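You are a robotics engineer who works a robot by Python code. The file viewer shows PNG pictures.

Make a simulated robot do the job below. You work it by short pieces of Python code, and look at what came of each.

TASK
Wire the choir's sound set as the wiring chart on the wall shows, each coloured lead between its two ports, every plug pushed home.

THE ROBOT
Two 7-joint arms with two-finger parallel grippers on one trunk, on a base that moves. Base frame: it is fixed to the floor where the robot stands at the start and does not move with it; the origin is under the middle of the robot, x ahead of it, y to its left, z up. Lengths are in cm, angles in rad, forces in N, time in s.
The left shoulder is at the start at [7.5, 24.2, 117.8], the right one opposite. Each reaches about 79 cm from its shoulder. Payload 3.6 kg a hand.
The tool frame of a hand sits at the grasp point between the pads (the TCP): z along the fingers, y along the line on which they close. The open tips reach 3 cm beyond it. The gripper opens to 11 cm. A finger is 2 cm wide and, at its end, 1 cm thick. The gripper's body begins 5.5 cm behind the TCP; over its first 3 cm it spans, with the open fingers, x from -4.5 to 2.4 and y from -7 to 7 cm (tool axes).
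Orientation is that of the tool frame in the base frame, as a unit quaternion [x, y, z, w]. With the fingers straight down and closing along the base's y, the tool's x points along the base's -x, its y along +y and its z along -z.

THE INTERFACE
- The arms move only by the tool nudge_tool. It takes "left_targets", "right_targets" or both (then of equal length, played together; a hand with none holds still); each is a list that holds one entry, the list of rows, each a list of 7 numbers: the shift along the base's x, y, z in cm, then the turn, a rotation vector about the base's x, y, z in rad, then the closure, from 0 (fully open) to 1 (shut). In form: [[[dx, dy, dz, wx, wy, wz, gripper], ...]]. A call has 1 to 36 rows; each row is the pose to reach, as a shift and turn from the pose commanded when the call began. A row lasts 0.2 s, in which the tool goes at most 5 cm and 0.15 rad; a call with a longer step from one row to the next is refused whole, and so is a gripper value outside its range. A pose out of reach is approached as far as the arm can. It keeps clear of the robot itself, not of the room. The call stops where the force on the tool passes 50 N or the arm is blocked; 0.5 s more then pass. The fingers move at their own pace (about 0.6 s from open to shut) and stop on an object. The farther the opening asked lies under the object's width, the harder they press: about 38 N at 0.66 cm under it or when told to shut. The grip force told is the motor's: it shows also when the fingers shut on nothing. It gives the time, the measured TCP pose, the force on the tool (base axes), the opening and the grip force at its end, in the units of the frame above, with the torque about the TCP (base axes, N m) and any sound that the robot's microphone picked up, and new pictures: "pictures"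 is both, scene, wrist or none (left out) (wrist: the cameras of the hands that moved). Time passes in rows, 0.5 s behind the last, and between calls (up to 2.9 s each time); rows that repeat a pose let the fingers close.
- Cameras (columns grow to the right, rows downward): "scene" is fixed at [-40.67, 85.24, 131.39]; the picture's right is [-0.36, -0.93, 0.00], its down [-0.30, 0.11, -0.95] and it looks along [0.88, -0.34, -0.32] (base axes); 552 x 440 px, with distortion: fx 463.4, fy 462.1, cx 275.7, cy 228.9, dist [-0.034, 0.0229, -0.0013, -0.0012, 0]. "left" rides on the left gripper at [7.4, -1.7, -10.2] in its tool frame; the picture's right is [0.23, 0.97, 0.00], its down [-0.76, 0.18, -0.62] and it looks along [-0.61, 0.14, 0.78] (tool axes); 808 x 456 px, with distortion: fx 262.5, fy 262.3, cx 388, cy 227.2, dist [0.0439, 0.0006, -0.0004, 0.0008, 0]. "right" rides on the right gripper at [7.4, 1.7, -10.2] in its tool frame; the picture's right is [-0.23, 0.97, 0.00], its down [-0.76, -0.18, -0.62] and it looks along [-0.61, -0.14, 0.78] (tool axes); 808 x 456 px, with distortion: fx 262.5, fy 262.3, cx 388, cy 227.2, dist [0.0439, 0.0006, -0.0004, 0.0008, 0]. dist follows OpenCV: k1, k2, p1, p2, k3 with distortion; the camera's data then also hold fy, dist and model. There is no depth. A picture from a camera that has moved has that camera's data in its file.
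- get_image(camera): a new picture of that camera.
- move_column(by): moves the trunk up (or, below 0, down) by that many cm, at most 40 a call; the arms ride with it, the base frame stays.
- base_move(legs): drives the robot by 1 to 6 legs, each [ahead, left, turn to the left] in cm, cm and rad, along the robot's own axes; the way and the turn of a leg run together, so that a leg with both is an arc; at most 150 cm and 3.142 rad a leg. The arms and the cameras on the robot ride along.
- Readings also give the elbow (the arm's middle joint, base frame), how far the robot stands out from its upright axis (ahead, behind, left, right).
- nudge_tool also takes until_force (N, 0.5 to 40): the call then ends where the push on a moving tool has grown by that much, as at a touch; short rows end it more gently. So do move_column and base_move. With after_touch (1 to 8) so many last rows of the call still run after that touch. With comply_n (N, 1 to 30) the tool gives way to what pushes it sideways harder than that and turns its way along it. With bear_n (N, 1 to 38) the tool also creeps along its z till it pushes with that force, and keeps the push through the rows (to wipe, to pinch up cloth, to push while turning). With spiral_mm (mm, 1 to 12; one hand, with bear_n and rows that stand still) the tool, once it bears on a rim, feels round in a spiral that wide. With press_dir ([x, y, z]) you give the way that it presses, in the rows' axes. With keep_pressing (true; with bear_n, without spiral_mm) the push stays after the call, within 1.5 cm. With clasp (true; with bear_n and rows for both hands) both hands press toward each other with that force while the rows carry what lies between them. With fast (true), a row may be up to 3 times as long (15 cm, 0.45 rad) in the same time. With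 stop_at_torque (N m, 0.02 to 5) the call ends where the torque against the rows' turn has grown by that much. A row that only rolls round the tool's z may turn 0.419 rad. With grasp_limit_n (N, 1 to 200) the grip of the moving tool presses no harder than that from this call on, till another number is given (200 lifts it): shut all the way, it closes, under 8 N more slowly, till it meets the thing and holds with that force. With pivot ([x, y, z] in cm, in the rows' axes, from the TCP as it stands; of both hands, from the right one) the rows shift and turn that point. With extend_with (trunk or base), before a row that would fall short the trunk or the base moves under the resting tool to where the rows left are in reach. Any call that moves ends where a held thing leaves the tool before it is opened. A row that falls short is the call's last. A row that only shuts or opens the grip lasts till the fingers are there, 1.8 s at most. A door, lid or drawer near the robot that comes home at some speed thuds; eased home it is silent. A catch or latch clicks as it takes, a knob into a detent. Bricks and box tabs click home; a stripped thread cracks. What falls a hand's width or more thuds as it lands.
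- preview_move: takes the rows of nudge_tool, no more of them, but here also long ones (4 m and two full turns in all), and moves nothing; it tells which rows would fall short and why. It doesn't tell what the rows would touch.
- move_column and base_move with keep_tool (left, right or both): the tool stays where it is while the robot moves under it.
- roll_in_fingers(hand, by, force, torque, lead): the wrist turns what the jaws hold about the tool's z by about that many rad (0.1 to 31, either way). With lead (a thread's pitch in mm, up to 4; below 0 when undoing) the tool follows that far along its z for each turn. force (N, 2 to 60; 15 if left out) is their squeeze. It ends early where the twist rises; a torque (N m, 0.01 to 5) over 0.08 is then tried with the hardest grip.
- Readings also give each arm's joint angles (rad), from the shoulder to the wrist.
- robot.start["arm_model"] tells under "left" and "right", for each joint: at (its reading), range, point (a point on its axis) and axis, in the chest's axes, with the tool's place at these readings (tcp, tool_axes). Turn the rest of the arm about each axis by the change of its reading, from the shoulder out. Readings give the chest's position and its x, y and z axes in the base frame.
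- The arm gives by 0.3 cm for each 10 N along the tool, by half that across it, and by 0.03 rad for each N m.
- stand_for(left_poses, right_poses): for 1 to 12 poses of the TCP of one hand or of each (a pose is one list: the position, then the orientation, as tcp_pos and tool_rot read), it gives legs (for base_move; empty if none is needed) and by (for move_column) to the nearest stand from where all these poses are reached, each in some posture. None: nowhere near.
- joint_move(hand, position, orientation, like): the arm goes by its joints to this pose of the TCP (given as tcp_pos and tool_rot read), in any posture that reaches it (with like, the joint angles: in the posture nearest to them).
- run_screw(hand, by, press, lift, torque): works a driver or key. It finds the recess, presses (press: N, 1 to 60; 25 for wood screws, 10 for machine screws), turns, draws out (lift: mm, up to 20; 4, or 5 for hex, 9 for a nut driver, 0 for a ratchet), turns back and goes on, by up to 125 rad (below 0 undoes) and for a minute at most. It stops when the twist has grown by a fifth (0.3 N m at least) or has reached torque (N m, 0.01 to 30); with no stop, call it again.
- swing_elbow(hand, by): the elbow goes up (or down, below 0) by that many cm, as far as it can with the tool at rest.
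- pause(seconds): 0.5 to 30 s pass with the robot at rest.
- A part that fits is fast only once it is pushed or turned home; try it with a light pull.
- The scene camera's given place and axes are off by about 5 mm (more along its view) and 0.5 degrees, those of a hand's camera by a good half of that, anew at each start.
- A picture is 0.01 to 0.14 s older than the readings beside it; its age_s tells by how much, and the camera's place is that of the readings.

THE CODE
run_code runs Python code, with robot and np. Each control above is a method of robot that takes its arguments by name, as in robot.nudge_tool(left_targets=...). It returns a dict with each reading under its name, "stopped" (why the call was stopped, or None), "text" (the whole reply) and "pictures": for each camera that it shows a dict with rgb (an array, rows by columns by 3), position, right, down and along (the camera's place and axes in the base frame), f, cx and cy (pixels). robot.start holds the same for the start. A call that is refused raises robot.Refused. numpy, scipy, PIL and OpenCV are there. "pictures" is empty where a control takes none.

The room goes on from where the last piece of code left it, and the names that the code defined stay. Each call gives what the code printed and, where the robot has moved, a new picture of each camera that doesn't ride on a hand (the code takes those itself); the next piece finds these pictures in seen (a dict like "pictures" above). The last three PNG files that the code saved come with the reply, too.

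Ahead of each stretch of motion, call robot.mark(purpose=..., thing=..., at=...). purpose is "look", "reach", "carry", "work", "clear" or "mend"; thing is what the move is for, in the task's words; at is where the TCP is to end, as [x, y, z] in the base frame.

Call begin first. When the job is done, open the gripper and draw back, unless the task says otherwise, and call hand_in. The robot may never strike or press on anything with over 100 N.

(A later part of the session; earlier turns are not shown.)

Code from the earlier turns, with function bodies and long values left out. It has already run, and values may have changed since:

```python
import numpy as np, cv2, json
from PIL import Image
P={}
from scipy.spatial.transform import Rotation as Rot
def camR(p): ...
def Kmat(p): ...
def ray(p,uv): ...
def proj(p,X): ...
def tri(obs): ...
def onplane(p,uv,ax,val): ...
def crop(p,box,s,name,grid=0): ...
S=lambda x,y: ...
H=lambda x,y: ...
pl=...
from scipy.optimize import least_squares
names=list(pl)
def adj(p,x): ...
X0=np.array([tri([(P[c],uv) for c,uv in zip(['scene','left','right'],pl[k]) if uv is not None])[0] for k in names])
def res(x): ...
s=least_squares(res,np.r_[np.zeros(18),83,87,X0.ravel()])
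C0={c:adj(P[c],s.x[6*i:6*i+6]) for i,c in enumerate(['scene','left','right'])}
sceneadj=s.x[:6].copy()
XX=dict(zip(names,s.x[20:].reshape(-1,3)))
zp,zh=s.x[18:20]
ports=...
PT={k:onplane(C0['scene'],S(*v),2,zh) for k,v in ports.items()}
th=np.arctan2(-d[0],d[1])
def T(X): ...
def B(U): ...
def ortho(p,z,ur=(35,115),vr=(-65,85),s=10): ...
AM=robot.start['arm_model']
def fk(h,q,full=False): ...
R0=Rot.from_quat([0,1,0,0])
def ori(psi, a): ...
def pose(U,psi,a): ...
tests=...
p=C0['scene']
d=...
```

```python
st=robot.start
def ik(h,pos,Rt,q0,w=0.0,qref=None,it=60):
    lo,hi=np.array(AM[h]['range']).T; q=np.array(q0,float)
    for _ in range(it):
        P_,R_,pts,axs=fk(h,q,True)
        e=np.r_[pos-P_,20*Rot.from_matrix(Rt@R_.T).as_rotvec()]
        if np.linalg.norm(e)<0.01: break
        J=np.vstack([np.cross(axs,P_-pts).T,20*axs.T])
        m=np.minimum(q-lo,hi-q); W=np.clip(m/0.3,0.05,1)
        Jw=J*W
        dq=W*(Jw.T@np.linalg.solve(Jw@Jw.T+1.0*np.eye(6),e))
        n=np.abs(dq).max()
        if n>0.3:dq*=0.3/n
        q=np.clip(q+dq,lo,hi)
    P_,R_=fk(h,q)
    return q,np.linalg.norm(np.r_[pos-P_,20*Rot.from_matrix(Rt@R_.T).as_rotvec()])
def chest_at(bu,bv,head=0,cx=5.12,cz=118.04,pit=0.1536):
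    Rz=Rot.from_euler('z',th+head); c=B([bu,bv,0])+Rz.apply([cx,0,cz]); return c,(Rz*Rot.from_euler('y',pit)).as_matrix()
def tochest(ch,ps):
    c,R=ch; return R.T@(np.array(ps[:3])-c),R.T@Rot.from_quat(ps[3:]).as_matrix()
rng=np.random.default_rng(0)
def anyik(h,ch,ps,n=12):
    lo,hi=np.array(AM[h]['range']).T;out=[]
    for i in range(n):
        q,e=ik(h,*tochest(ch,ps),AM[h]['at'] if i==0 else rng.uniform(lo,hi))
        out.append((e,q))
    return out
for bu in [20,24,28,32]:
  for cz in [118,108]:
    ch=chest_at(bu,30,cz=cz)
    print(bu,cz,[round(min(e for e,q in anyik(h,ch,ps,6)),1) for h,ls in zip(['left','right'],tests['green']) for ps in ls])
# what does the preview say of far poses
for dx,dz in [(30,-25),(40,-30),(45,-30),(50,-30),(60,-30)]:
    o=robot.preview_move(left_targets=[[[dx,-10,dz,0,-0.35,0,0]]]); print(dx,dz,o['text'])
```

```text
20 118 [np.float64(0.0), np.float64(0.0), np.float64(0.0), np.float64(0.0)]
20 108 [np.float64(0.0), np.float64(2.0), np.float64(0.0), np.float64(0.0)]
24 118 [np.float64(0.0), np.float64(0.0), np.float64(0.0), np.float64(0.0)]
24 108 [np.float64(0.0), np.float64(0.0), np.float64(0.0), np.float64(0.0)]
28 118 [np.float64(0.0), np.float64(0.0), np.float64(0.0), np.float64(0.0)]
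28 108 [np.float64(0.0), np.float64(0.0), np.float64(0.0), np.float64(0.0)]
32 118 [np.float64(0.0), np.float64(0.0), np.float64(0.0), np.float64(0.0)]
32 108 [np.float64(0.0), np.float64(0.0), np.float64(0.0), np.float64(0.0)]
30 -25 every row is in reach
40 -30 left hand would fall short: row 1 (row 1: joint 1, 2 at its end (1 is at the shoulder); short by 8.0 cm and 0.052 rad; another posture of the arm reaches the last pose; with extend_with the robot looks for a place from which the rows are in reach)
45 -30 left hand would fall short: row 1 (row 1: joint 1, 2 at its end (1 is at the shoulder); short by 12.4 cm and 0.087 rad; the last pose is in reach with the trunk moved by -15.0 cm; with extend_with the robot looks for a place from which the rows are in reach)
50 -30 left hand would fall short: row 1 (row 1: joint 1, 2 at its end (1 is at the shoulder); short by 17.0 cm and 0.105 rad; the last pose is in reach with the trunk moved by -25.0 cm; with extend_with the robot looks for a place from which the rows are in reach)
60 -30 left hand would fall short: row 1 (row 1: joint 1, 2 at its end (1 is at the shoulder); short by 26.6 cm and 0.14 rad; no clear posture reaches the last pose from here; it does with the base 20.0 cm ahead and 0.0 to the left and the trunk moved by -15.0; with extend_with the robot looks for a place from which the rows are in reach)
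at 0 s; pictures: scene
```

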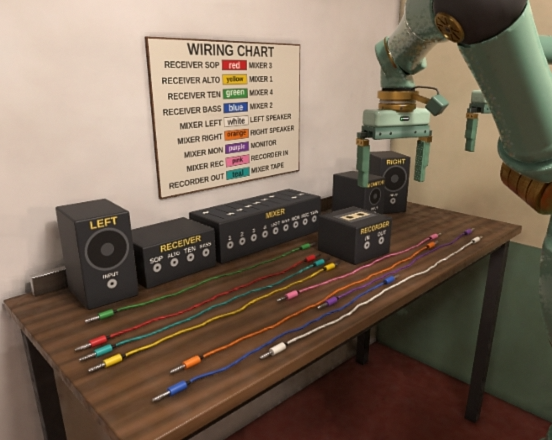

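```python
def sweep(h,ch,ps,n=60):
    lo,hi=np.array(AM[h]['range']).T;out=[]
    for i in range(n):
        q,e=ik(h,*tochest(ch,ps),rng.uniform(lo,hi),it=40)
        if e<0.05 and q[1]<1.57:
            pts=fk(h,q,True)[2]; el=T(ch[0]+ch[1]@pts[3]); out.append((np.sign(q[5]),el,q))
    return out
ch=chest_at(23,30)
for h,lst in [('left',[('green',pose([84.4,59,85.5],90,20)),('blue',pose([52.9,61.5,85.5],90,20)),('ten',pose([88,34,89.5],0,20))]),('right',[('green',pose([82.7,0.5,85.5],-90,20)),('blue',pose([52.2,3,85.5],-90,20)),('m4',pose([88,8.3,89.5],0,20))])]:
    for nm,ps in lst:
        o=sweep(h,ch,ps,50); print(h,nm)
        for sg in [1,-1]:
            oo=sorted([x for x in o if x[0]==sg],key=lambda x:x[1][2])
            for x in oo[::max(1,len(oo)//4)]: print('   ',x[1],x[2])
```

```text
left green
    [55.7  54.05 99.76] [ 1.02  0.   -0.08  0.93  2.03  2.27 -2.41]
    [ 58.11  63.85 107.72] [ 1.36  0.4  -1.32  0.93 -2.86  1.99 -1.71]
    [ 58.19  63.91 108.01] [ 1.37  0.41 -1.35  0.93 -2.83  1.97 -1.7 ]
    [ 59.81  44.42 116.34] [ 1.74 -0.39  2.24  0.93  0.43  1.11 -2.08]
    [ 60.83  60.02 118.41] [ 1.82  0.24 -2.51  0.93 -1.57  1.32 -1.36]
    [55.71 54.17 99.78] [ 1.02  0.01 -0.09  0.93  0.53 -2.27  2.37]
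    [ 56.63  44.4  104.33] [ 1.2  -0.39  0.91  0.93 -0.7  -1.78  1.77]
    [ 57.94  63.65 107.08] [ 1.33  0.4  -1.25  0.93  1.55 -2.02  2.74]
    [ 60.51  46.86 118.7 ] [ 1.84 -0.29  2.57  0.93 -2.52 -1.02  1.8 ]
    [ 60.91  59.51 118.76] [ 1.84  0.22 -2.57  0.93  2.36 -1.29  2.5 ]
left blue
    [30.5  45.54 87.63] [ 0.07 -0.3   0.19  2.41  1.14  2.85  2.79]
    [ 37.97  79.75 101.51] [ 0.5   1.03 -0.82  2.41  2.78  2.68 -1.64]
    [ 44.32  81.38 111.68] [ 1.36  1.14 -1.79  2.41 -2.86  2.05 -0.91]
    [ 44.33  81.38 111.68] [ 1.36  1.14 -1.8   2.41 -2.86  2.05 -0.91]
    [30.48 45.65 87.6 ] [ 0.07 -0.29  0.18  2.41  0.59 -2.86  2.23]
    [30.48 45.65 87.6 ] [ 0.07 -0.29  0.18  2.41  0.59 -2.86  2.23]
    [30.51 45.51 87.64] [ 0.07 -0.3   0.19  2.41  0.57 -2.85  2.21]
    [31.15 42.98 88.5 ] [ 0.09 -0.39  0.24  2.41  0.32 -2.64  1.95]
    [36.86 78.82 99.68] [ 0.4   0.97 -0.7   2.41  2.01 -2.86 -2.42]
left ten
    [ 54.77  43.59 101.65] [ 1.05 -0.33 -0.16  0.93  2.36  1.87  2.87]
    [ 54.6   43.13 101.7 ] [ 1.05 -0.35 -0.12  0.93  2.32  1.86  2.85]
    [ 61.24  53.29 114.85] [ 1.66  0.06 -1.86  0.93 -2.1   1.27 -2.52]
    [ 61.17  50.8  119.32] [ 1.84 -0.04 -2.29  0.93 -1.59  1.01 -2.44]
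    [ 60.61  48.26 121.46] [ 1.92 -0.14 -2.57  0.93 -1.21  0.85 -2.48]
    [ 54.2   41.94 101.95] [ 1.04 -0.4  -0.02  0.93  0.25 -1.84  0.83]
    [ 57.18  49.06 102.92] [ 1.15 -0.11 -0.66  0.93  0.89 -1.84  1.17]
    [ 57.72  50.08 103.62] [ 1.18 -0.07 -0.77  0.93  0.98 -1.82  1.21]
    [ 61.15  50.68 119.41] [ 1.84 -0.04 -2.3   0.93  2.1  -1.    1.23]
right green
    [54.31  5.47 97.93] [ 0.95  0.02 -0.08  1.07  1.96  2.37 -2.51]
    [ 55.45  -2.58 101.44] [ 1.08  0.33 -0.72  1.07  2.7   2.33 -2.09]
    [ 57.25  -6.08 107.73] [ 1.35  0.48 -1.35  1.07 -2.84  2.01 -1.66]
    [ 59.6   -4.54 116.45] [ 1.73  0.41 -2.16  1.07 -2.    1.52 -1.32]
    [ 60.11  14.4  119.88] [ 1.87 -0.33  2.54  1.07  0.17  0.94 -1.93]
    [ 60.52  -1.09 120.11] [ 1.88  0.27 -2.57  1.07 -1.54  1.26 -1.27]
    [ 55.17  15.77 101.89] [ 1.09 -0.39  0.74  1.07 -0.51 -1.89  1.78]
    [ 55.79  -3.61 102.57] [ 1.13  0.38 -0.85  1.07  1.37 -2.28  2.79]
    [ 56.33  -4.87 104.46] [ 1.2   0.43 -1.04  1.07  1.48 -2.18  2.82]
    [ 60.16  -2.83 118.62] [ 1.82  0.34 -2.39  1.07  2.16 -1.37  2.64]
    [ 60.13  14.31 119.92] [ 1.88 -0.33  2.55  1.07 -2.48 -0.94  1.71]
    [ 60.5   -1.26 119.97] [ 1.88  0.28 -2.55  1.07  2.28 -1.27  2.57]
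    [ 60.52  -1.15 120.05] [ 1.88  0.28 -2.56  1.07  2.29 -1.26  2.57]
right blue
    [28.47 16.5  88.35] [ 0.   -0.35  0.01  2.42  1.04  2.85  2.89]
    [ 43.3  -18.03 102.33] [ 0.81  0.95 -1.2   2.42  2.86  2.68 -1.39]
    [ 48.71 -18.32 110.59] [ 1.4   0.97 -1.84  2.42 -2.86  2.13 -0.77]
    [ 53.6  -14.82 118.99] [ 1.87  0.79 -2.38  2.42 -2.52  1.67 -0.36]
    [ 55.62 -11.55 122.93] [ 2.02  0.64 -2.56  2.42 -2.4   1.44 -0.18]
    [28.48 16.47 88.34] [ 0.   -0.35  0.01  2.42  0.49 -2.86  2.33]
    [28.48 16.51 88.35] [ 0.   -0.35  0.01  2.42  0.48 -2.85  2.32]
    [28.48 16.52 88.35] [ 0.   -0.35  0.01  2.42  0.48 -2.85  2.32]
    [ 42.14 -17.51 100.67] [ 0.7   0.92 -1.08  2.42  2.1  -2.86 -2.15]
    [ 42.44 -17.65 101.09] [ 0.73  0.93 -1.11  2.42  2.06 -2.81 -2.19]
right m4
    [54.58  2.22 98.6 ] [ 0.97  0.14 -0.31  1.22  2.74  2.    2.72]
    [54.21 13.95 99.54] [ 0.99 -0.3   0.39  1.22  2.08  1.94  2.27]
    [ 56.72  -6.65 107.01] [ 1.3   0.49 -1.15  1.22 -2.68  1.6  -2.97]
    [ 58.94  16.47 123.56] [ 2.01 -0.4   2.56  1.22  0.97  0.71  2.33]
    [54.52  2.93 98.4 ] [ 0.96  0.12 -0.27  1.22  0.89 -2.01  0.88]
    [ 54.32  15.35 100.38] [ 1.02 -0.35  0.49  1.22  0.09 -1.9   0.31]
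    [ 54.42  16.34 101.11] [ 1.04 -0.39  0.57  1.22  0.01 -1.86  0.25]
    [ 57.05  -7.13 108.52] [ 1.36  0.52 -1.28  1.22  1.47 -1.53  1.14]
    [ 58.86  -6.52 117.59] [ 1.76  0.49 -2.01  1.22  1.78 -1.09  1.12]
at 0 s; pictures: none, as the robot has not moved
```

```python
ch=chest_at(22,30)
qL0=np.array(st['left_joint angles'])
for U,psi,a in [([68,55,108],60,15),([66,56,110],75,15)]:
    ps=pose(U,psi,a)
    for seed in [[1.9,0.4,-2.2,1.6,-1.9,1.5,-1.5],[1.7,0.7,-1.8,1.6,-2.2,1.7,-1.5]]:
        q,e=ik('left',*tochest(ch,ps),seed); print(U,q,e)
        for t in np.linspace(0,1,9):
            P_,R_,pts,_=fk('left',qL0+(q-qL0)*t,True)
            print('   ',T(ch[0]+ch[1]@P_),T(ch[1]@R_[:,2]),T(ch[0]+ch[1]@pts[3]))
```

```text
[68, 55, 108] [ 2.45  0.74 -2.19  1.99 -1.88  1.72 -1.55] 0.00026514645866589293
    [ 50.23  66.7  115.49] [ 0. -0. -1.] [ 23.29  76.21 139.26]
    [ 58.88  72.43 115.68] [ 0.51 -0.   -0.86] [ 21.47  80.62 132.72]
    [ 66.63  74.33 118.44] [ 0.86 -0.05 -0.51] [ 22.73  83.67 126.15]
    [ 71.77  70.16 122.71] [ 0.96 -0.25 -0.1 ] [ 26.69  85.24 120.94]
    [ 72.45  60.26 125.78] [ 0.78 -0.6   0.17] [ 32.44  85.3  118.15]
    [ 68.57  48.84 123.98] [ 0.38 -0.92  0.09] [ 38.71  83.96 118.29]
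    [ 63.81  42.52 116.32] [-0.   -0.93 -0.36] [ 44.17  81.38 121.27]
    [ 63.42  45.42 108.12] [-0.09 -0.49 -0.87] [ 47.72  77.77 126.46]
    [ 68.  55. 108.] [ 0.13  0.22 -0.97] [ 48.67  73.37 132.85]
[68, 55, 108] [ 2.16  0.83 -1.83  1.99 -2.18  2.05 -1.68] 9.763905178942234e-05
    [ 50.23  66.7  115.49] [ 0. -0. -1.] [ 23.29  76.21 139.26]
    [ 59.79  72.09 116.59] [ 0.54  0.01 -0.84] [ 21.82  80.35 133.36]
    [ 67.41  73.68 121.04] [ 0.9  -0.05 -0.44] [ 22.81  83.33 127.33]
    [ 71.05  69.36 126.17] [ 0.95 -0.3  -0.  ] [ 26.06  85.03 122.18]
    [ 69.99  60.05 128.11] [ 0.71 -0.67  0.22] [ 31.    85.41 118.74]
    [ 65.73  50.33 124.03] [ 0.29 -0.96  0.04] [ 36.81  84.51 117.53]
    [ 62.3   45.86 115.21] [-0.05 -0.89 -0.45] [ 42.53  82.43 118.7 ]
    [ 63.34  48.64 107.79] [-0.09 -0.42 -0.9 ] [ 47.25  79.31 122.  ]
    [ 68.  55. 108.] [ 0.13  0.22 -0.97] [ 50.26  75.34 126.88]
[66, 56, 110] [ 2.51  0.76 -2.19  2.   -1.85  1.84 -1.38] 0.00118340960568428
    [ 50.23  66.7  115.49] [ 0. -0. -1.] [ 23.29  76.21 139.26]
    [ 58.98  72.21 115.99] [ 0.52 -0.01 -0.85] [ 21.32  80.58 132.72]
    [ 66.63  73.94 119.3 ] [ 0.87 -0.07 -0.49] [ 22.49  83.62 126.16]
    [ 71.33  69.64 124.12] [ 0.96 -0.28 -0.06] [ 26.4   85.21 121.  ]
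    [ 71.34  59.77 127.44] [ 0.75 -0.63  0.21] [ 32.1   85.33 118.32]
    [ 66.92  48.69 125.51] [ 0.32 -0.94  0.11] [ 38.28  84.09 118.63]
    [ 62.08  42.96 117.69] [-0.06 -0.93 -0.37] [ 43.58  81.62 121.8 ]
    [ 61.81  46.36 109.73] [-0.14 -0.46 -0.88] [ 46.87  78.15 127.16]
    [ 66.  56. 110.] [ 0.07  0.25 -0.97] [ 47.47  73.89 133.67]
[66, 56, 110] [ 2.21  0.85 -1.82  2.   -2.17  2.18 -1.51] 0.000215120987630362
    [ 50.23  66.7  115.49] [ 0. -0. -1.] [ 23.29  76.21 139.26]
    [ 59.91  71.86 116.92] [ 0.56  0.01 -0.83] [ 21.69  80.31 133.37]
    [ 67.38  73.23 121.96] [ 0.91 -0.07 -0.41] [ 22.58  83.27 127.36]
    [ 70.46  68.71 127.58] [ 0.94 -0.33  0.04] [ 25.77  84.99 122.26]
    [ 68.65  59.44 129.6 ] [ 0.66 -0.71  0.25] [ 30.67  85.42 118.91]
    [ 63.92  50.19 125.25] [ 0.22 -0.97  0.04] [ 36.42  84.61 117.84]
    [ 60.54  46.46 116.33] [-0.11 -0.88 -0.47] [ 42.04  82.63 119.19]
    [ 61.73  49.74 109.34] [-0.13 -0.38 -0.91] [ 46.6   79.64 122.69]
    [ 66.  56. 110.] [ 0.07  0.25 -0.97] [ 49.38  75.81 127.75]
at 0 s; pictures: none, as the robot has not moved
```

```python
LAST=dict(st)
def upd(o):
    for k,v in o.items():
        if k not in('pictures','text'): LAST[k]=v
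    return o
def baseT():
    x,y,hd=LAST['robot x, y, heading']; return T([x,y,0])[:2],hd-th
def leg_to(bu,bv,head=0):
    x,y,hd=LAST['robot x, y, heading']; g=B([bu,bv,0]); d=Rot.from_euler('z',-hd).apply([g[0]-x,g[1]-y,0]); a=th+head-hd
    k=1 if abs(a)<1e-6 else (a/2)/np.sin(a/2)
    d=Rot.from_euler('z',-a/2).apply(d)*k
    return [float(d[0]),float(d[1]),float(a)]
def show(o,hs=('left','right')):
    print('t',o.get('time'),'stopped:',o['stopped'])
    for h in hs:
        if h+'_tcp_pos' in o:
            R=Rot.from_euler('z',-th)*Rot.from_quat(o[h+'_tool_rot'])*R0.inv(); e=R.as_euler('ZYX',degrees=True)
            print(h,'T',T(o[h+'_tcp_pos']),'psi,tilt,roll',np.array([e[0],-e[1],e[2]]),'F',T(o[h+'_force']),'w',o[h+'_grip_width'],'ff',o[h+'_finger_force'],'q',np.array(o[h+'_joint angles']),'el',T(o[h+'_elbow']))
lg=leg_to(22,30);print(lg)
robot.mark(purpose='reach',thing='green lead',at=list(map(float,B([84.4,59.5,85.3]))))
o=upd(robot.base_move(legs=[lg])); print(o['text']); show(o); print(baseT())
```

```text
[15.214879241839315, 34.05888936954609, 0.4039170447483785]
time: 2.7
left_tcp_pos: [19.65, 81.63, 115.5]
left_tool_rot: [-0.203, 0.979, 0.0, 0.0]
left_force: [0.0, 0.2, -0.1]
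left_torque: [-0.02, 0.01, -0.02]
left_grip_width: 10.96
left_finger_force: 0.1
left_joint angles: [0.543, 2.37, -0.147, 2.306, 2.819, -1.59, 0.883]
left_elbow: [-8.96, 79.27, 139.16]
right_tcp_pos: [44.87, 54.17, 117.78]
right_tool_rot: [-0.203, 0.979, 0.0, -0.001]
right_force: [0.3, -0.1, -1.1]
right_torque: [-0.04, 0.03, -0.01]
right_grip_width: 11.01
right_finger_force: 0.1
right_joint angles: [2.29, 0.161, -1.634, 1.578, -1.648, 1.953, -2.372]
right_elbow: [49.47, 25.71, 134.55]
trunk travel left (down, up): [-29.4, 46.9]
robot x, y, heading: [7.89, 36.14, 0.404]
stands out: [47.0, 32.2, 54.0, 31.8]
chest position: [12.96, 38.67, 118.08]
chest axes: [[0.9063, 0.3939, -0.1531], [-0.3987, 0.9171, -0.0007], [0.1401, 0.0616, 0.9882]]
t 2.7 stopped: None
left T [ 50.02  67.44 115.5 ] psi,tilt,roll [ 0.4 -0.   0. ] F [ 0.08  0.18 -0.1 ] w 10.96 ff 0.1 q [ 0.54  2.37 -0.15  2.31  2.82 -1.59  0.88] el [ 22.76  76.46 139.16]
right T [ 62.48  32.3  117.78] psi,tilt,roll [ 0.4  -0.11  0.02] F [ 0.24 -0.21 -1.1 ] w 11.01 ff 0.1 q [ 2.29  0.16 -1.63  1.58 -1.65  1.95 -2.37] el [ 55.59   4.31 134.55]
(array([21.4 , 30.17]), np.float64(0.0020829552516215544))
at 3 s; pictures: scene
```

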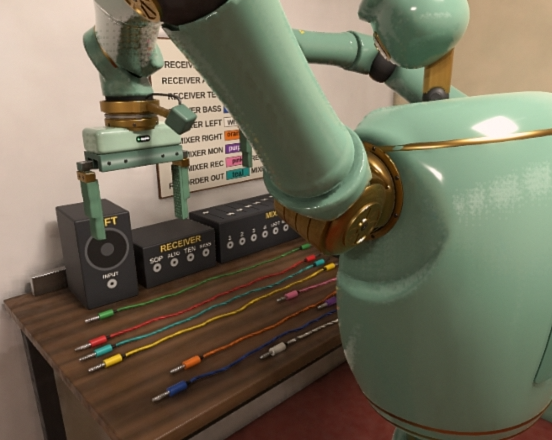

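```python
PICS=[]
def snap(h,save=None,s=2,rot=True):
    r=robot.get_image(camera=h); p=dict(r['pictures'][h]); p['h']=h
    if h!='scene':
        p['tcp']=np.array(LAST[h+'_tcp_pos']); p['rot']=np.array(LAST[h+'_tool_rot']); p['w']=LAST[h+'_grip_width']
    p['id']=len(PICS); PICS.append(p)
    if save:
        a=cv2.resize(p['rgb'],None,fx=s,fy=s,interpolation=cv2.INTER_CUBIC)
        if rot and h!='scene': a=a[::-1,::-1]
        Image.fromarray(np.ascontiguousarray(a)).save(save)
    return p
for h in ['left','right']:
    p=dict(P[h]);p['h']=h;p['tcp']=np.array(st[h+'_tcp_pos']);p['rot']=np.array(st[h+'_tool_rot']);p['id']=len(PICS);p['w']=11;PICS.append(p)
snap('left','a.png');snap('right','b.png')
def curchest(): return np.array(LAST['chest position']),np.array(LAST['chest axes']).T
ps=pose([68,55,108],60,15)
q,e=ik('left',*tochest(curchest(),ps),[2.2,0.8,-2.0,2.0,-2.0,1.9,-1.6]);print(q,e)
robot.mark(purpose='reach',thing='green lead, left plug',at=list(map(float,B([84.4,59.5,85.3]))))
o=upd(robot.joint_move(hand='left',position=ps[:3],orientation=ps[3:],like=[float(x) for x in q])); show(o)
snap('left','c.png');
```

```text
[ 2.28  0.78 -1.98  1.98 -2.05  1.91 -1.61] 0.0016764982319612165
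t 8.8 stopped: None
left T [ 68.06  54.99 107.93] psi,tilt,roll [59.95 14.82 -0.07] F [-0.04 -0.09 -0.4 ] w 10.96 ff 0.1 q [ 2.31  0.77 -2.    1.98 -2.02  1.89 -1.61] el [ 49.65  74.2  129.78]
right T [ 62.57  32.33 117.89] psi,tilt,roll [ 0.4  -0.11  0.02] F [ 0.2 -0.3  0. ] w 11.01 ff 0.0 q [ 2.3   0.16 -1.63  1.57 -1.65  1.96 -2.38] el [ 55.87   4.14 134.83]
at 9 s; pictures: scene, a.png, b.png, c.png
```

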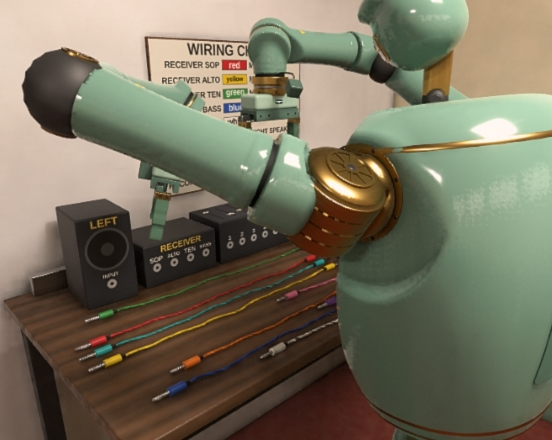

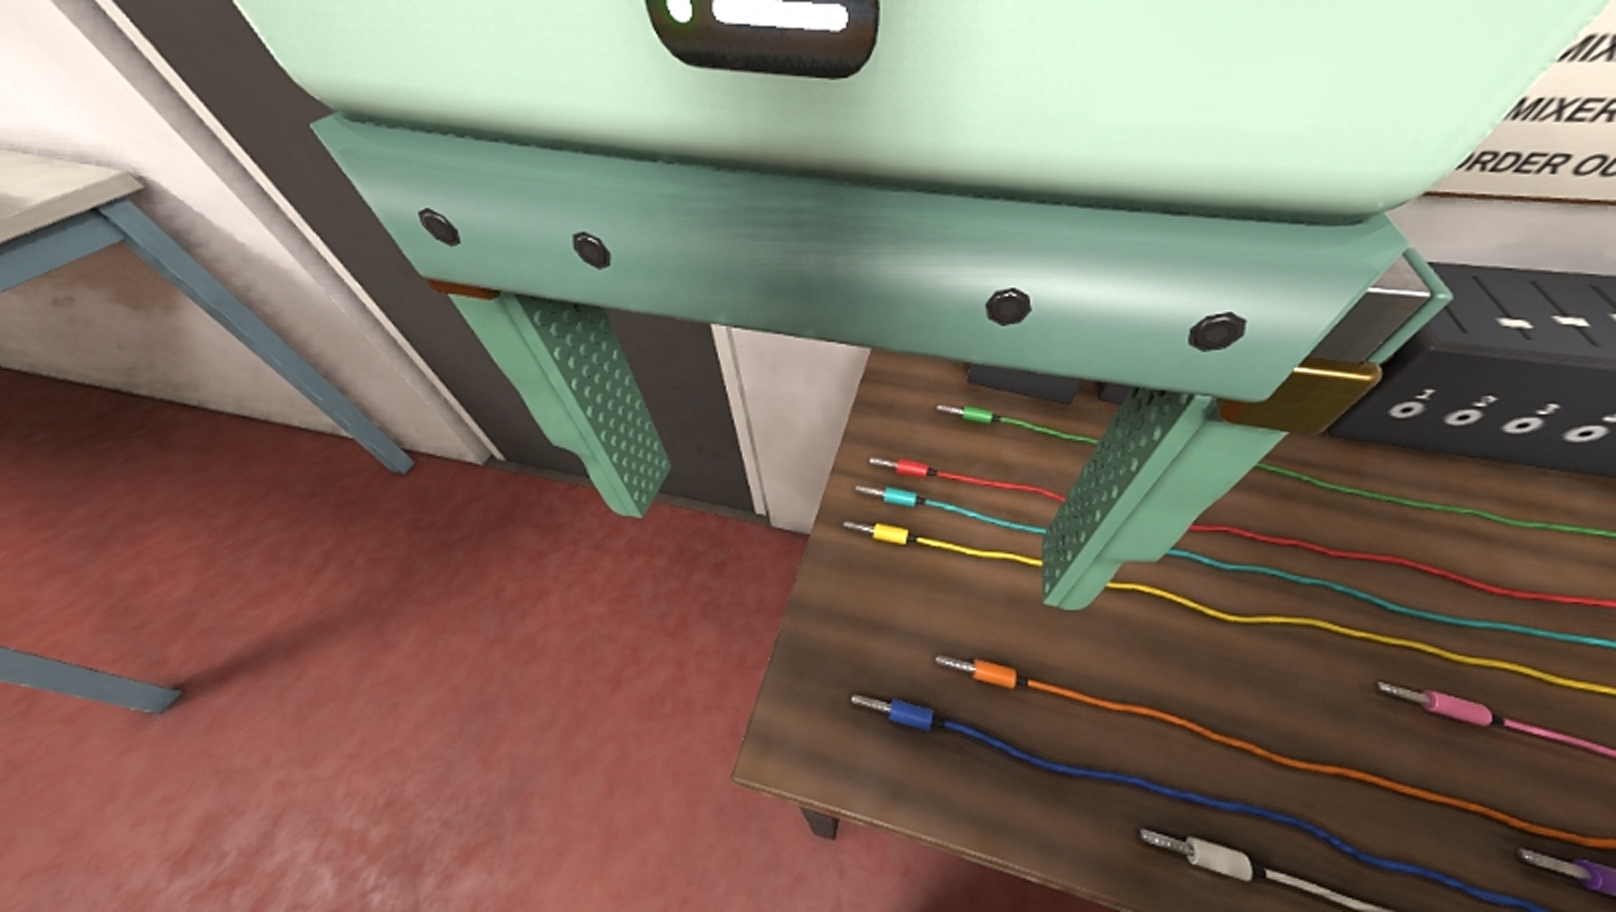

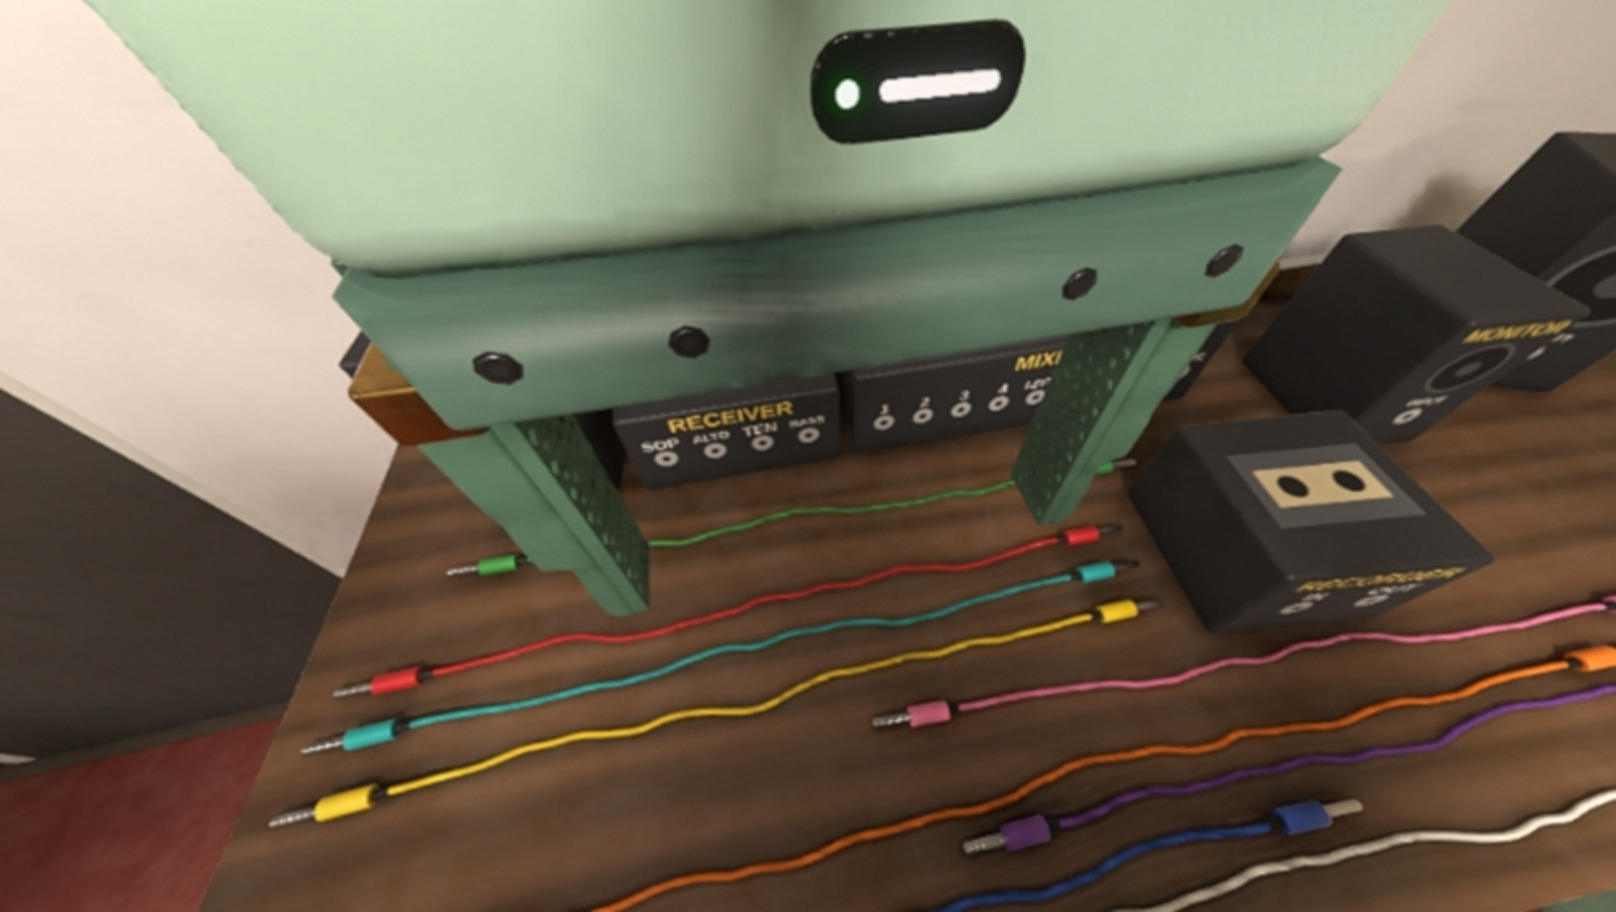

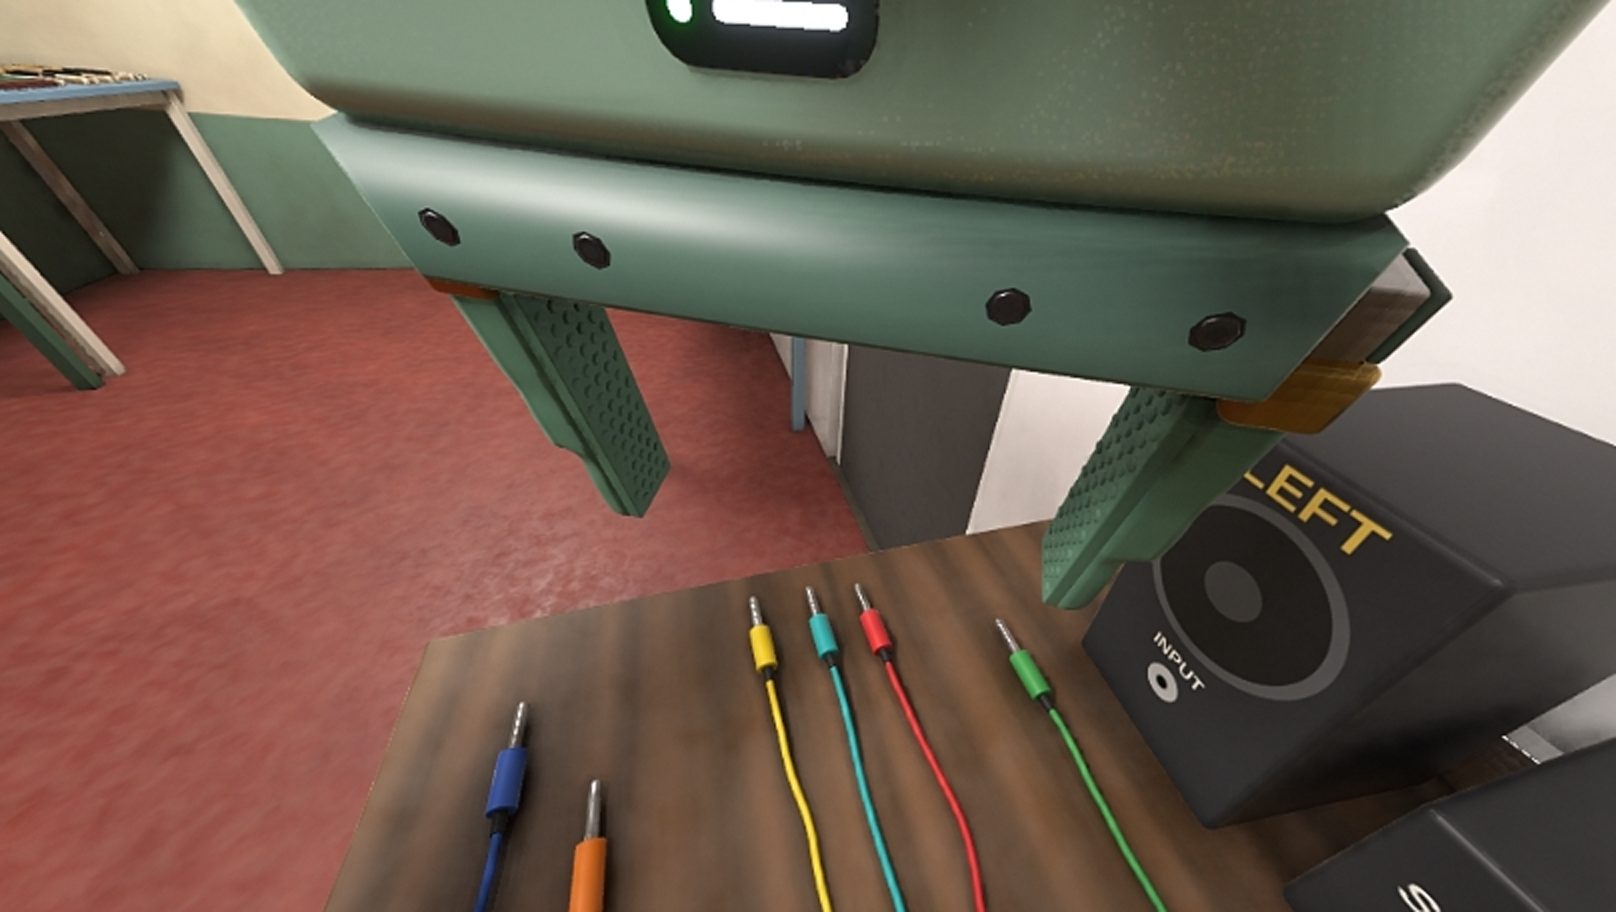

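```python
RT=Rot.from_euler('z',th).as_matrix()   # table -> base
MOUNT={'left':np.zeros(6),'right':np.zeros(6)}
def cal(p,m=None):
    if p['h']=='scene': return adj(p,sceneadj)
    m=MOUNT[p['h']] if m is None else m
    Rt=Rot.from_quat(p['rot']).as_matrix()
    return adj(p,np.r_[Rt@m[:3],Rt@m[3:]])
def fproj(p,X):
    cc=(np.atleast_2d(X)-p['position'])@camR(p).T
    x=cc[:,0]/cc[:,2];y=cc[:,1]/cc[:,2];r2=x*x+y*y;k1,k2,p1,p2,k3=p['dist']
    f=1+k1*r2+k2*r2*r2
    uv=np.stack([(x*f+2*p1*x*y+p2*(r2+2*x*x))*p['f']+p['cx'],(y*f+p1*(r2+2*y*y)+2*p2*x*y)*p['fy']+p['cy']],-1)
    uv[cc[:,2]<0.5]=-1000
    return uv
def pT(p,U): return fproj(p,np.atleast_2d(np.array(U,float))@RT.T)
def patch(p,c,e1,e2,half=(2,2),s=30):
    a=np.arange(-half[0],half[0]+1e-6,1/s);b=np.arange(-half[1],half[1]+1e-6,1/s);A,Bb=np.meshgrid(a,b)
    U=np.array(c)+A[...,None]*np.array(e1)+Bb[...,None]*np.array(e2)
    uv=pT(p,U.reshape(-1,3)).reshape(A.shape+(2,)).astype('f4')
    return cv2.remap(p['rgb'],uv[...,0],uv[...,1],cv2.INTER_CUBIC),A,Bb
PORT={k:T(v) for k,v in PT.items()}
PORT['mon']=T(onplane(cal(PICS[3]),(807-(1407+.5)/2+.5,455-(416+.5)/2+.5),2,zh)); print(PORT['mon'])
PYAW={k:0. for k in PORT}; PYAW.update(spkL=-6,recin=-5,recout=-5,spkR=-20,mon=0)
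PLUG={k:T(v) for k,v in XX.items() if k[-1] in 'LR'}; PLUG['greenR']=np.array([82.7,-0.5,zp])
def ringfit(p,k,rad=1.5):
    q=cal(p);y=np.radians(PYAW[k]);e1=np.array([np.sin(y),-np.cos(y),0]);e2=np.array([0,0,-1.]);c=PORT[k].copy()
    uv=pT(q,c)[0]
    if not(8<uv[0]<p['rgb'].shape[1]-8 and 8<uv[1]<p['rgb'].shape[0]-8): return None
    im,A,Bb=patch(q,c,e1,e2,(2.4,2.4),20); g=im.min(2).astype('f4')
    r=np.hypot(*np.meshgrid(np.arange(-26,27)/20,np.arange(-26,27)/20))
    t=cv2.GaussianBlur(((r<0.98)&(r>0.36)).astype('f4'),(0,0),2)
    m=cv2.matchTemplate(g,t,cv2.TM_CCOEFF_NORMED); j,i=np.unravel_index(m.argmax(),m.shape)
    if not(0<i<m.shape[1]-1 and 0<j<m.shape[0]-1): return None
    di=0.5*(m[j,i-1]-m[j,i+1])/(m[j,i-1]-2*m[j,i]+m[j,i+1]);dj=0.5*(m[j-1,i]-m[j+1,i])/(m[j-1,i]-2*m[j,i]+m[j+1,i])
    c=c+e1*((i+di+26)/20-2.4)+e2*((j+dj+26)/20-2.4)
    return pT(q,c)[0],float(m.max()),c,patch(q,c,e1,e2,(1.6,1.6),30)[0]
HUE={'red':(178,7,130),'orange':(12,6,150),'yellow':(25,6,130),'green':(60,18,90),'teal':(88,9,100),'blue':(112,9,100),'purple':(140,10,70),'pink':(171,8,70),'white':None}
def cmask(rgb,col):
    hsv=cv2.cvtColor(np.ascontiguousarray(rgb),cv2.COLOR_RGB2HSV).astype(int)
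    if col=='white': return ((hsv[...,1]<60)&(hsv[...,2]>140))
    h,dh,s_=HUE[col]; d=np.abs((hsv[...,0]-h+90)%180-90)
    return (d<=dh)&(hsv[...,1]>s_)&(hsv[...,2]>(130 if col in('orange','pink','yellow') else 60))
def plugfit(p,k,psi=None):
    q=cal(p);c=PLUG[k].copy();uv=pT(q,c)[0]
    if not(15<uv[0]<p['rgb'].shape[1]-15 and 10<uv[1]<p['rgb'].shape[0]-10): return None
    im,A,Bb=patch(q,c,[0,-1,0],[-1,0,0],(3.5,2.5),20)
    m=cmask(im,k[:-1]).astype('u1'); m=cv2.morphologyEx(m,cv2.MORPH_CLOSE,np.ones((3,3),'u1')); m=cv2.morphologyEx(m,cv2.MORPH_OPEN,np.ones((3,3),'u1'))
    cs,_=cv2.findContours(m,cv2.RETR_EXTERNAL,cv2.CHAIN_APPROX_NONE)
    if not cs: return None
    hl=cv2.convexHull(max(cs,key=cv2.contourArea)); M=cv2.moments(hl)
    if M['m00']<400*2.5: return None
    c=c+np.array([-(M['m01']/M['m00']/20-2.5),-(M['m10']/M['m00']/20-3.5),0]); im=np.ascontiguousarray(im); cv2.polylines(im,[hl],True,(255,255,255),1)
    return pT(q,c)[0],M['m00']/400,c,im
def sheet(items,name,w=12):
    if not items: return
    hh=max(i.shape[0] for _,i in items);ww=max(i.shape[1] for _,i in items)
    S_=np.zeros((((len(items)-1)//w+1)*(hh+16),w*ww,3),'u1')
    for n,(l,i) in enumerate(items):
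        y=(n//w)*(hh+16);x=(n%w)*ww;S_[y+16:y+16+i.shape[0],x:x+i.shape[1]]=i;cv2.putText(S_,l,(x,y+12),0,0.38,(255,255,0),1)
    Image.fromarray(S_).save(name)
cand={};it1=[];it2=[]
for p in PICS:
    for k in PORT:
        r=ringfit(p,k)
        if r and r[1]>0.6: cand[(p['id'],k)]=r[0]; it1.append((f"{p['id']} {k} {r[1]:.2f}",r[3]))
    for k in PLUG:
        r=plugfit(p,k)
        if r: cand[(p['id'],k)]=r[0]; it2.append((f"{p['id']} {k} {r[1]:.1f}",r[3]))
sheet(it1,'a.png');sheet(it2,'b.png',10)
```

```text
[ 79.48 -30.68  86.96]
at 9 s; pictures: a.png, b.png
```

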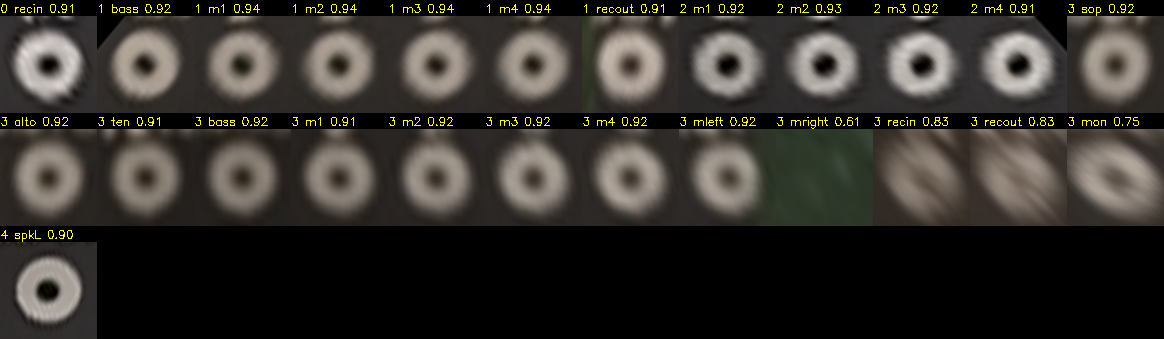

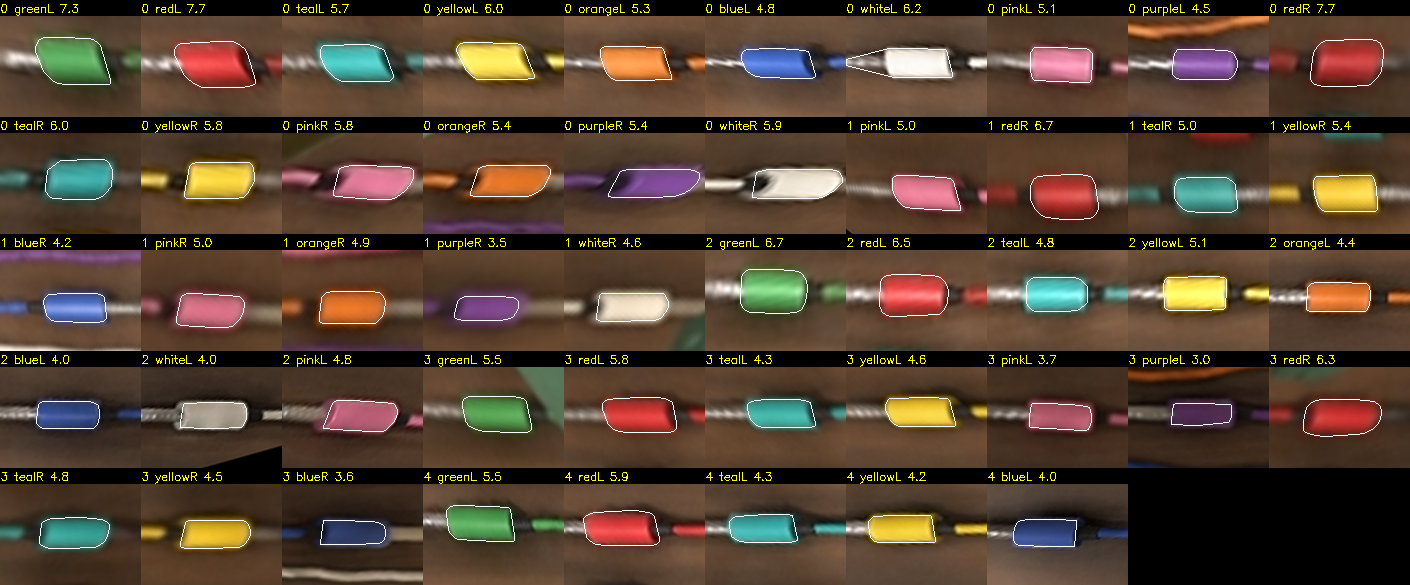

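```python
OBS={k:v for k,v in cand.items() if k not in [(3,'mright'),(0,'whiteL'),(3,'blueR'),(3,'purpleL'),(1,'purpleR')]}
ZP,ZH=zp,zh
DPOSE={}
def BA(verbose=True,useplugs=True):
    global ZP,ZH
    keys=sorted({k for _,k in OBS}); ids=sorted({i for i,_ in OBS})
    get=lambda k:(PORT[k] if k in PORT else PLUG[k])
    x0=np.r_[MOUNT['left'],MOUNT['right'],ZP,ZH,np.array([get(k) for k in keys]).ravel(),np.zeros(6*len(ids))]
    n=14+3*len(keys); ki={k:i for i,k in enumerate(keys)}
    by={i:[k for (j,k) in OBS if j==i] for i in ids}
    def res(x,det=False):
        X=x[14:n].reshape(-1,3);r=[];D={}
        for a,i in enumerate(ids):
            p=PICS[i];q=cal(p,x[0:6] if p['h']=='left' else x[6:12]);d=x[n+6*a:n+6*a+6];q=adj(q,d)
            ks=by[i];e=pT(q,X[[ki[k] for k in ks]])-np.array([OBS[(i,k)] for k in ks])
            sg=np.array([0.25 if k in PORT else 0.5 for k in ks])
            r+=list((e/sg[:,None]).ravel())+list(d[:3]/0.04)+list(d[3:]/0.0012);D[i]=(np.sqrt((e**2).mean()),d)
        for k in keys: r.append((X[ki[k],2]-(x[13] if k in PORT else x[12]))/0.03)
        r+=list(x[0:3]/0.2)+list(x[3:6]/0.004)+list(x[6:9]/0.2)+list(x[9:12]/0.004)
        return D if det else np.array(r)
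    s=least_squares(res,x0,loss='soft_l1',f_scale=2,x_scale='jac')
    MOUNT['left']=s.x[:6];MOUNT['right']=s.x[6:12];ZP,ZH=s.x[12:14]
    for k in keys: (PORT if k in PORT else PLUG)[k]=s.x[14+3*ki[k]:17+3*ki[k]].copy()
    D=res(s.x,True)
    for i in ids: DPOSE[i]=D[i][1]
    print('cost',round(s.cost,1),'n',len(OBS),'ZP,ZH',round(ZP,2),round(ZH,2),{h:np.round(m*[1,1,1,1000,1000,1000],2).tolist() for h,m in MOUNT.items()})
    if verbose:
        for i in ids: print(i,PICS[i]['h'],round(D[i][0],2),D[i][1]*[1,1,1,1000,1000,1000])
        for k in keys: print(k,get(k),sum(1 for j,kk in OBS if kk==k))
BA()
R2=lambda x,y:(807-((x+.5)/2-.5),455-((y+.5)/2-.5))   # px in a rotated 2x picture -> raw
def onT(p,uv,ax,val):
    o,d=ray(cal(p),uv);o=T(o);d=T(d);return o+d*(val-o[ax])/d[ax]
zt=ZP-0.68
print('rec BL bottom',onT(PICS[3],R2(1129,494),2,zt),'FL bottom',onT(PICS[3],R2(1210,627),2,zt))
for z in [91.5,92,92.5,93]:
    print(z,[onT(PICS[3],R2(*u),2,z) for u in [(1184,426),(1342,410),(1492,560),(1283,585)]])
print('spk bottom',onT(PICS[4],R2(1082,642),2,zt),onT(PICS[4],R2(1207,828),2,zt))
# gripper outline in the tool frame
def ontool(p,uv,ax,val):
    o,d=ray(cal(p),uv);R=Rot.from_quat(p['rot']).as_matrix();o=R.T@(o-p['tcp']);d=R.T@d;return o+d*(val-o[ax])/d[ax]
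for uv in [(312,123),(422,275),(1275,396),(1408,246),(1452,295)]: print(uv,ontool(PICS[4],R2(*uv),0,2.4))
for uv in [(641,517),(670,466),(1044,603),(1043,545)]: print('tip',uv,ontool(PICS[4],R2(*uv),2,3.0))
```

```text
cost 9.3 n 68 ZP,ZH 82.97 86.96 {'left': [0.17, -0.05, 0.16, -5.48, 1.94, -2.25], 'right': [0.3, 0.11, -0.23, -4.42, -1.6, -1.14]}
0 left 0.08 [-0.01  0.01 -0.01  0.95  0.83  0.34]
1 right 0.1 [ 0.01 -0.    0.01 -0.17 -0.92 -0.06]
2 left 0.11 [ 0.01  0.    0.01  0.26 -1.   -0.09]
3 right 0.1 [-0.03 -0.    0.    0.19  0.92  0.16]
4 left 0.1 [ 0.01 -0.01 -0.01 -0.38 -0.27 -0.14]
alto [90.48 39.18 86.96] 1
bass [90.43 29.56 86.96] 2
blueL [52.76 62.85 82.97] 3
blueR [51.89  2.13 82.97] 1
greenL [84.54 60.34 82.97] 4
m1 [90.39 21.48 86.95] 3
m2 [90.37 17.17 86.96] 3
m3 [90.33 12.89 86.96] 3
m4 [90.3   8.58 86.96] 3
mleft [90.26  4.35 86.96] 1
mon [ 79.25 -30.26  86.96] 1
orangeL [57.16 57.06 82.97] 2
orangeR [ 56.86 -27.71  82.97] 2
pinkL [63.22 25.22 82.98] 4
pinkR [ 59.95 -35.31  82.97] 2
purpleL [54.73 21.08 82.97] 1
purpleR [ 54.37 -47.25  82.97] 1
recin [63.95 -4.94 86.96] 2
recout [ 63.34 -10.91  86.96] 2
redL [75.51 66.14 82.96] 4
redR [75.13  5.52 82.96] 3
sop [90.51 43.98 86.96] 1
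spkL [89.63 56.09 86.96] 1
tealL [71.73 66.77 82.97] 4
tealR [71.39  6.13 82.97] 3
ten [90.44 34.37 86.96] 1
whiteL [49.54 42.98 82.97] 1
whiteR [ 49.31 -41.61  82.97] 2
yellowL [67.44 67.03 82.97] 4
yellowR [67.58  6.29 82.97] 3
rec BL bottom [78.99 -2.17 82.29] FL bottom [64.95 -1.08 82.29]
91.5 [array([79.92, -3.86, 91.5 ]), array([ 78.51, -18.6 ,  91.5 ]), array([ 63.44, -16.65,  91.5 ]), array([64.64, -1.09, 91.5 ])]
92 [array([79.58, -3.35, 92.  ]), array([ 78.19, -17.88,  92.  ]), array([ 63.33, -15.96,  92.  ]), array([64.51, -0.61, 92.  ])]
92.5 [array([79.24, -2.83, 92.5 ]), array([ 77.87, -17.17,  92.5 ]), array([ 63.21, -15.27,  92.5 ]), array([64.38, -0.13, 92.5 ])]
93 [array([78.9 , -2.32, 93.  ]), array([ 77.55, -16.45,  93.  ]), array([ 63.1 , -14.58,  93.  ]), array([64.25,  0.35, 93.  ])]
spk bottom [90.31 61.82 82.29] [89.37 50.24 82.29]
(312, 123) [ 2.4   5.62 -7.75]
(422, 275) [ 2.4   5.64 -5.89]
(1275, 396) [ 2.4  -5.34 -5.98]
(1408, 246) [ 2.4  -5.28 -7.71]
(1452, 295) [ 2.4  -5.88 -7.32]
tip (641, 517) [0.9  5.98 3.  ]
tip (670, 466) [-1.05  5.96  3.  ]
tip (1044, 603) [ 0.91 -5.51  3.  ]
tip (1043, 545) [-0.84 -5.5   3.  ]
at 9 s; pictures: none, as the robot has not moved
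```

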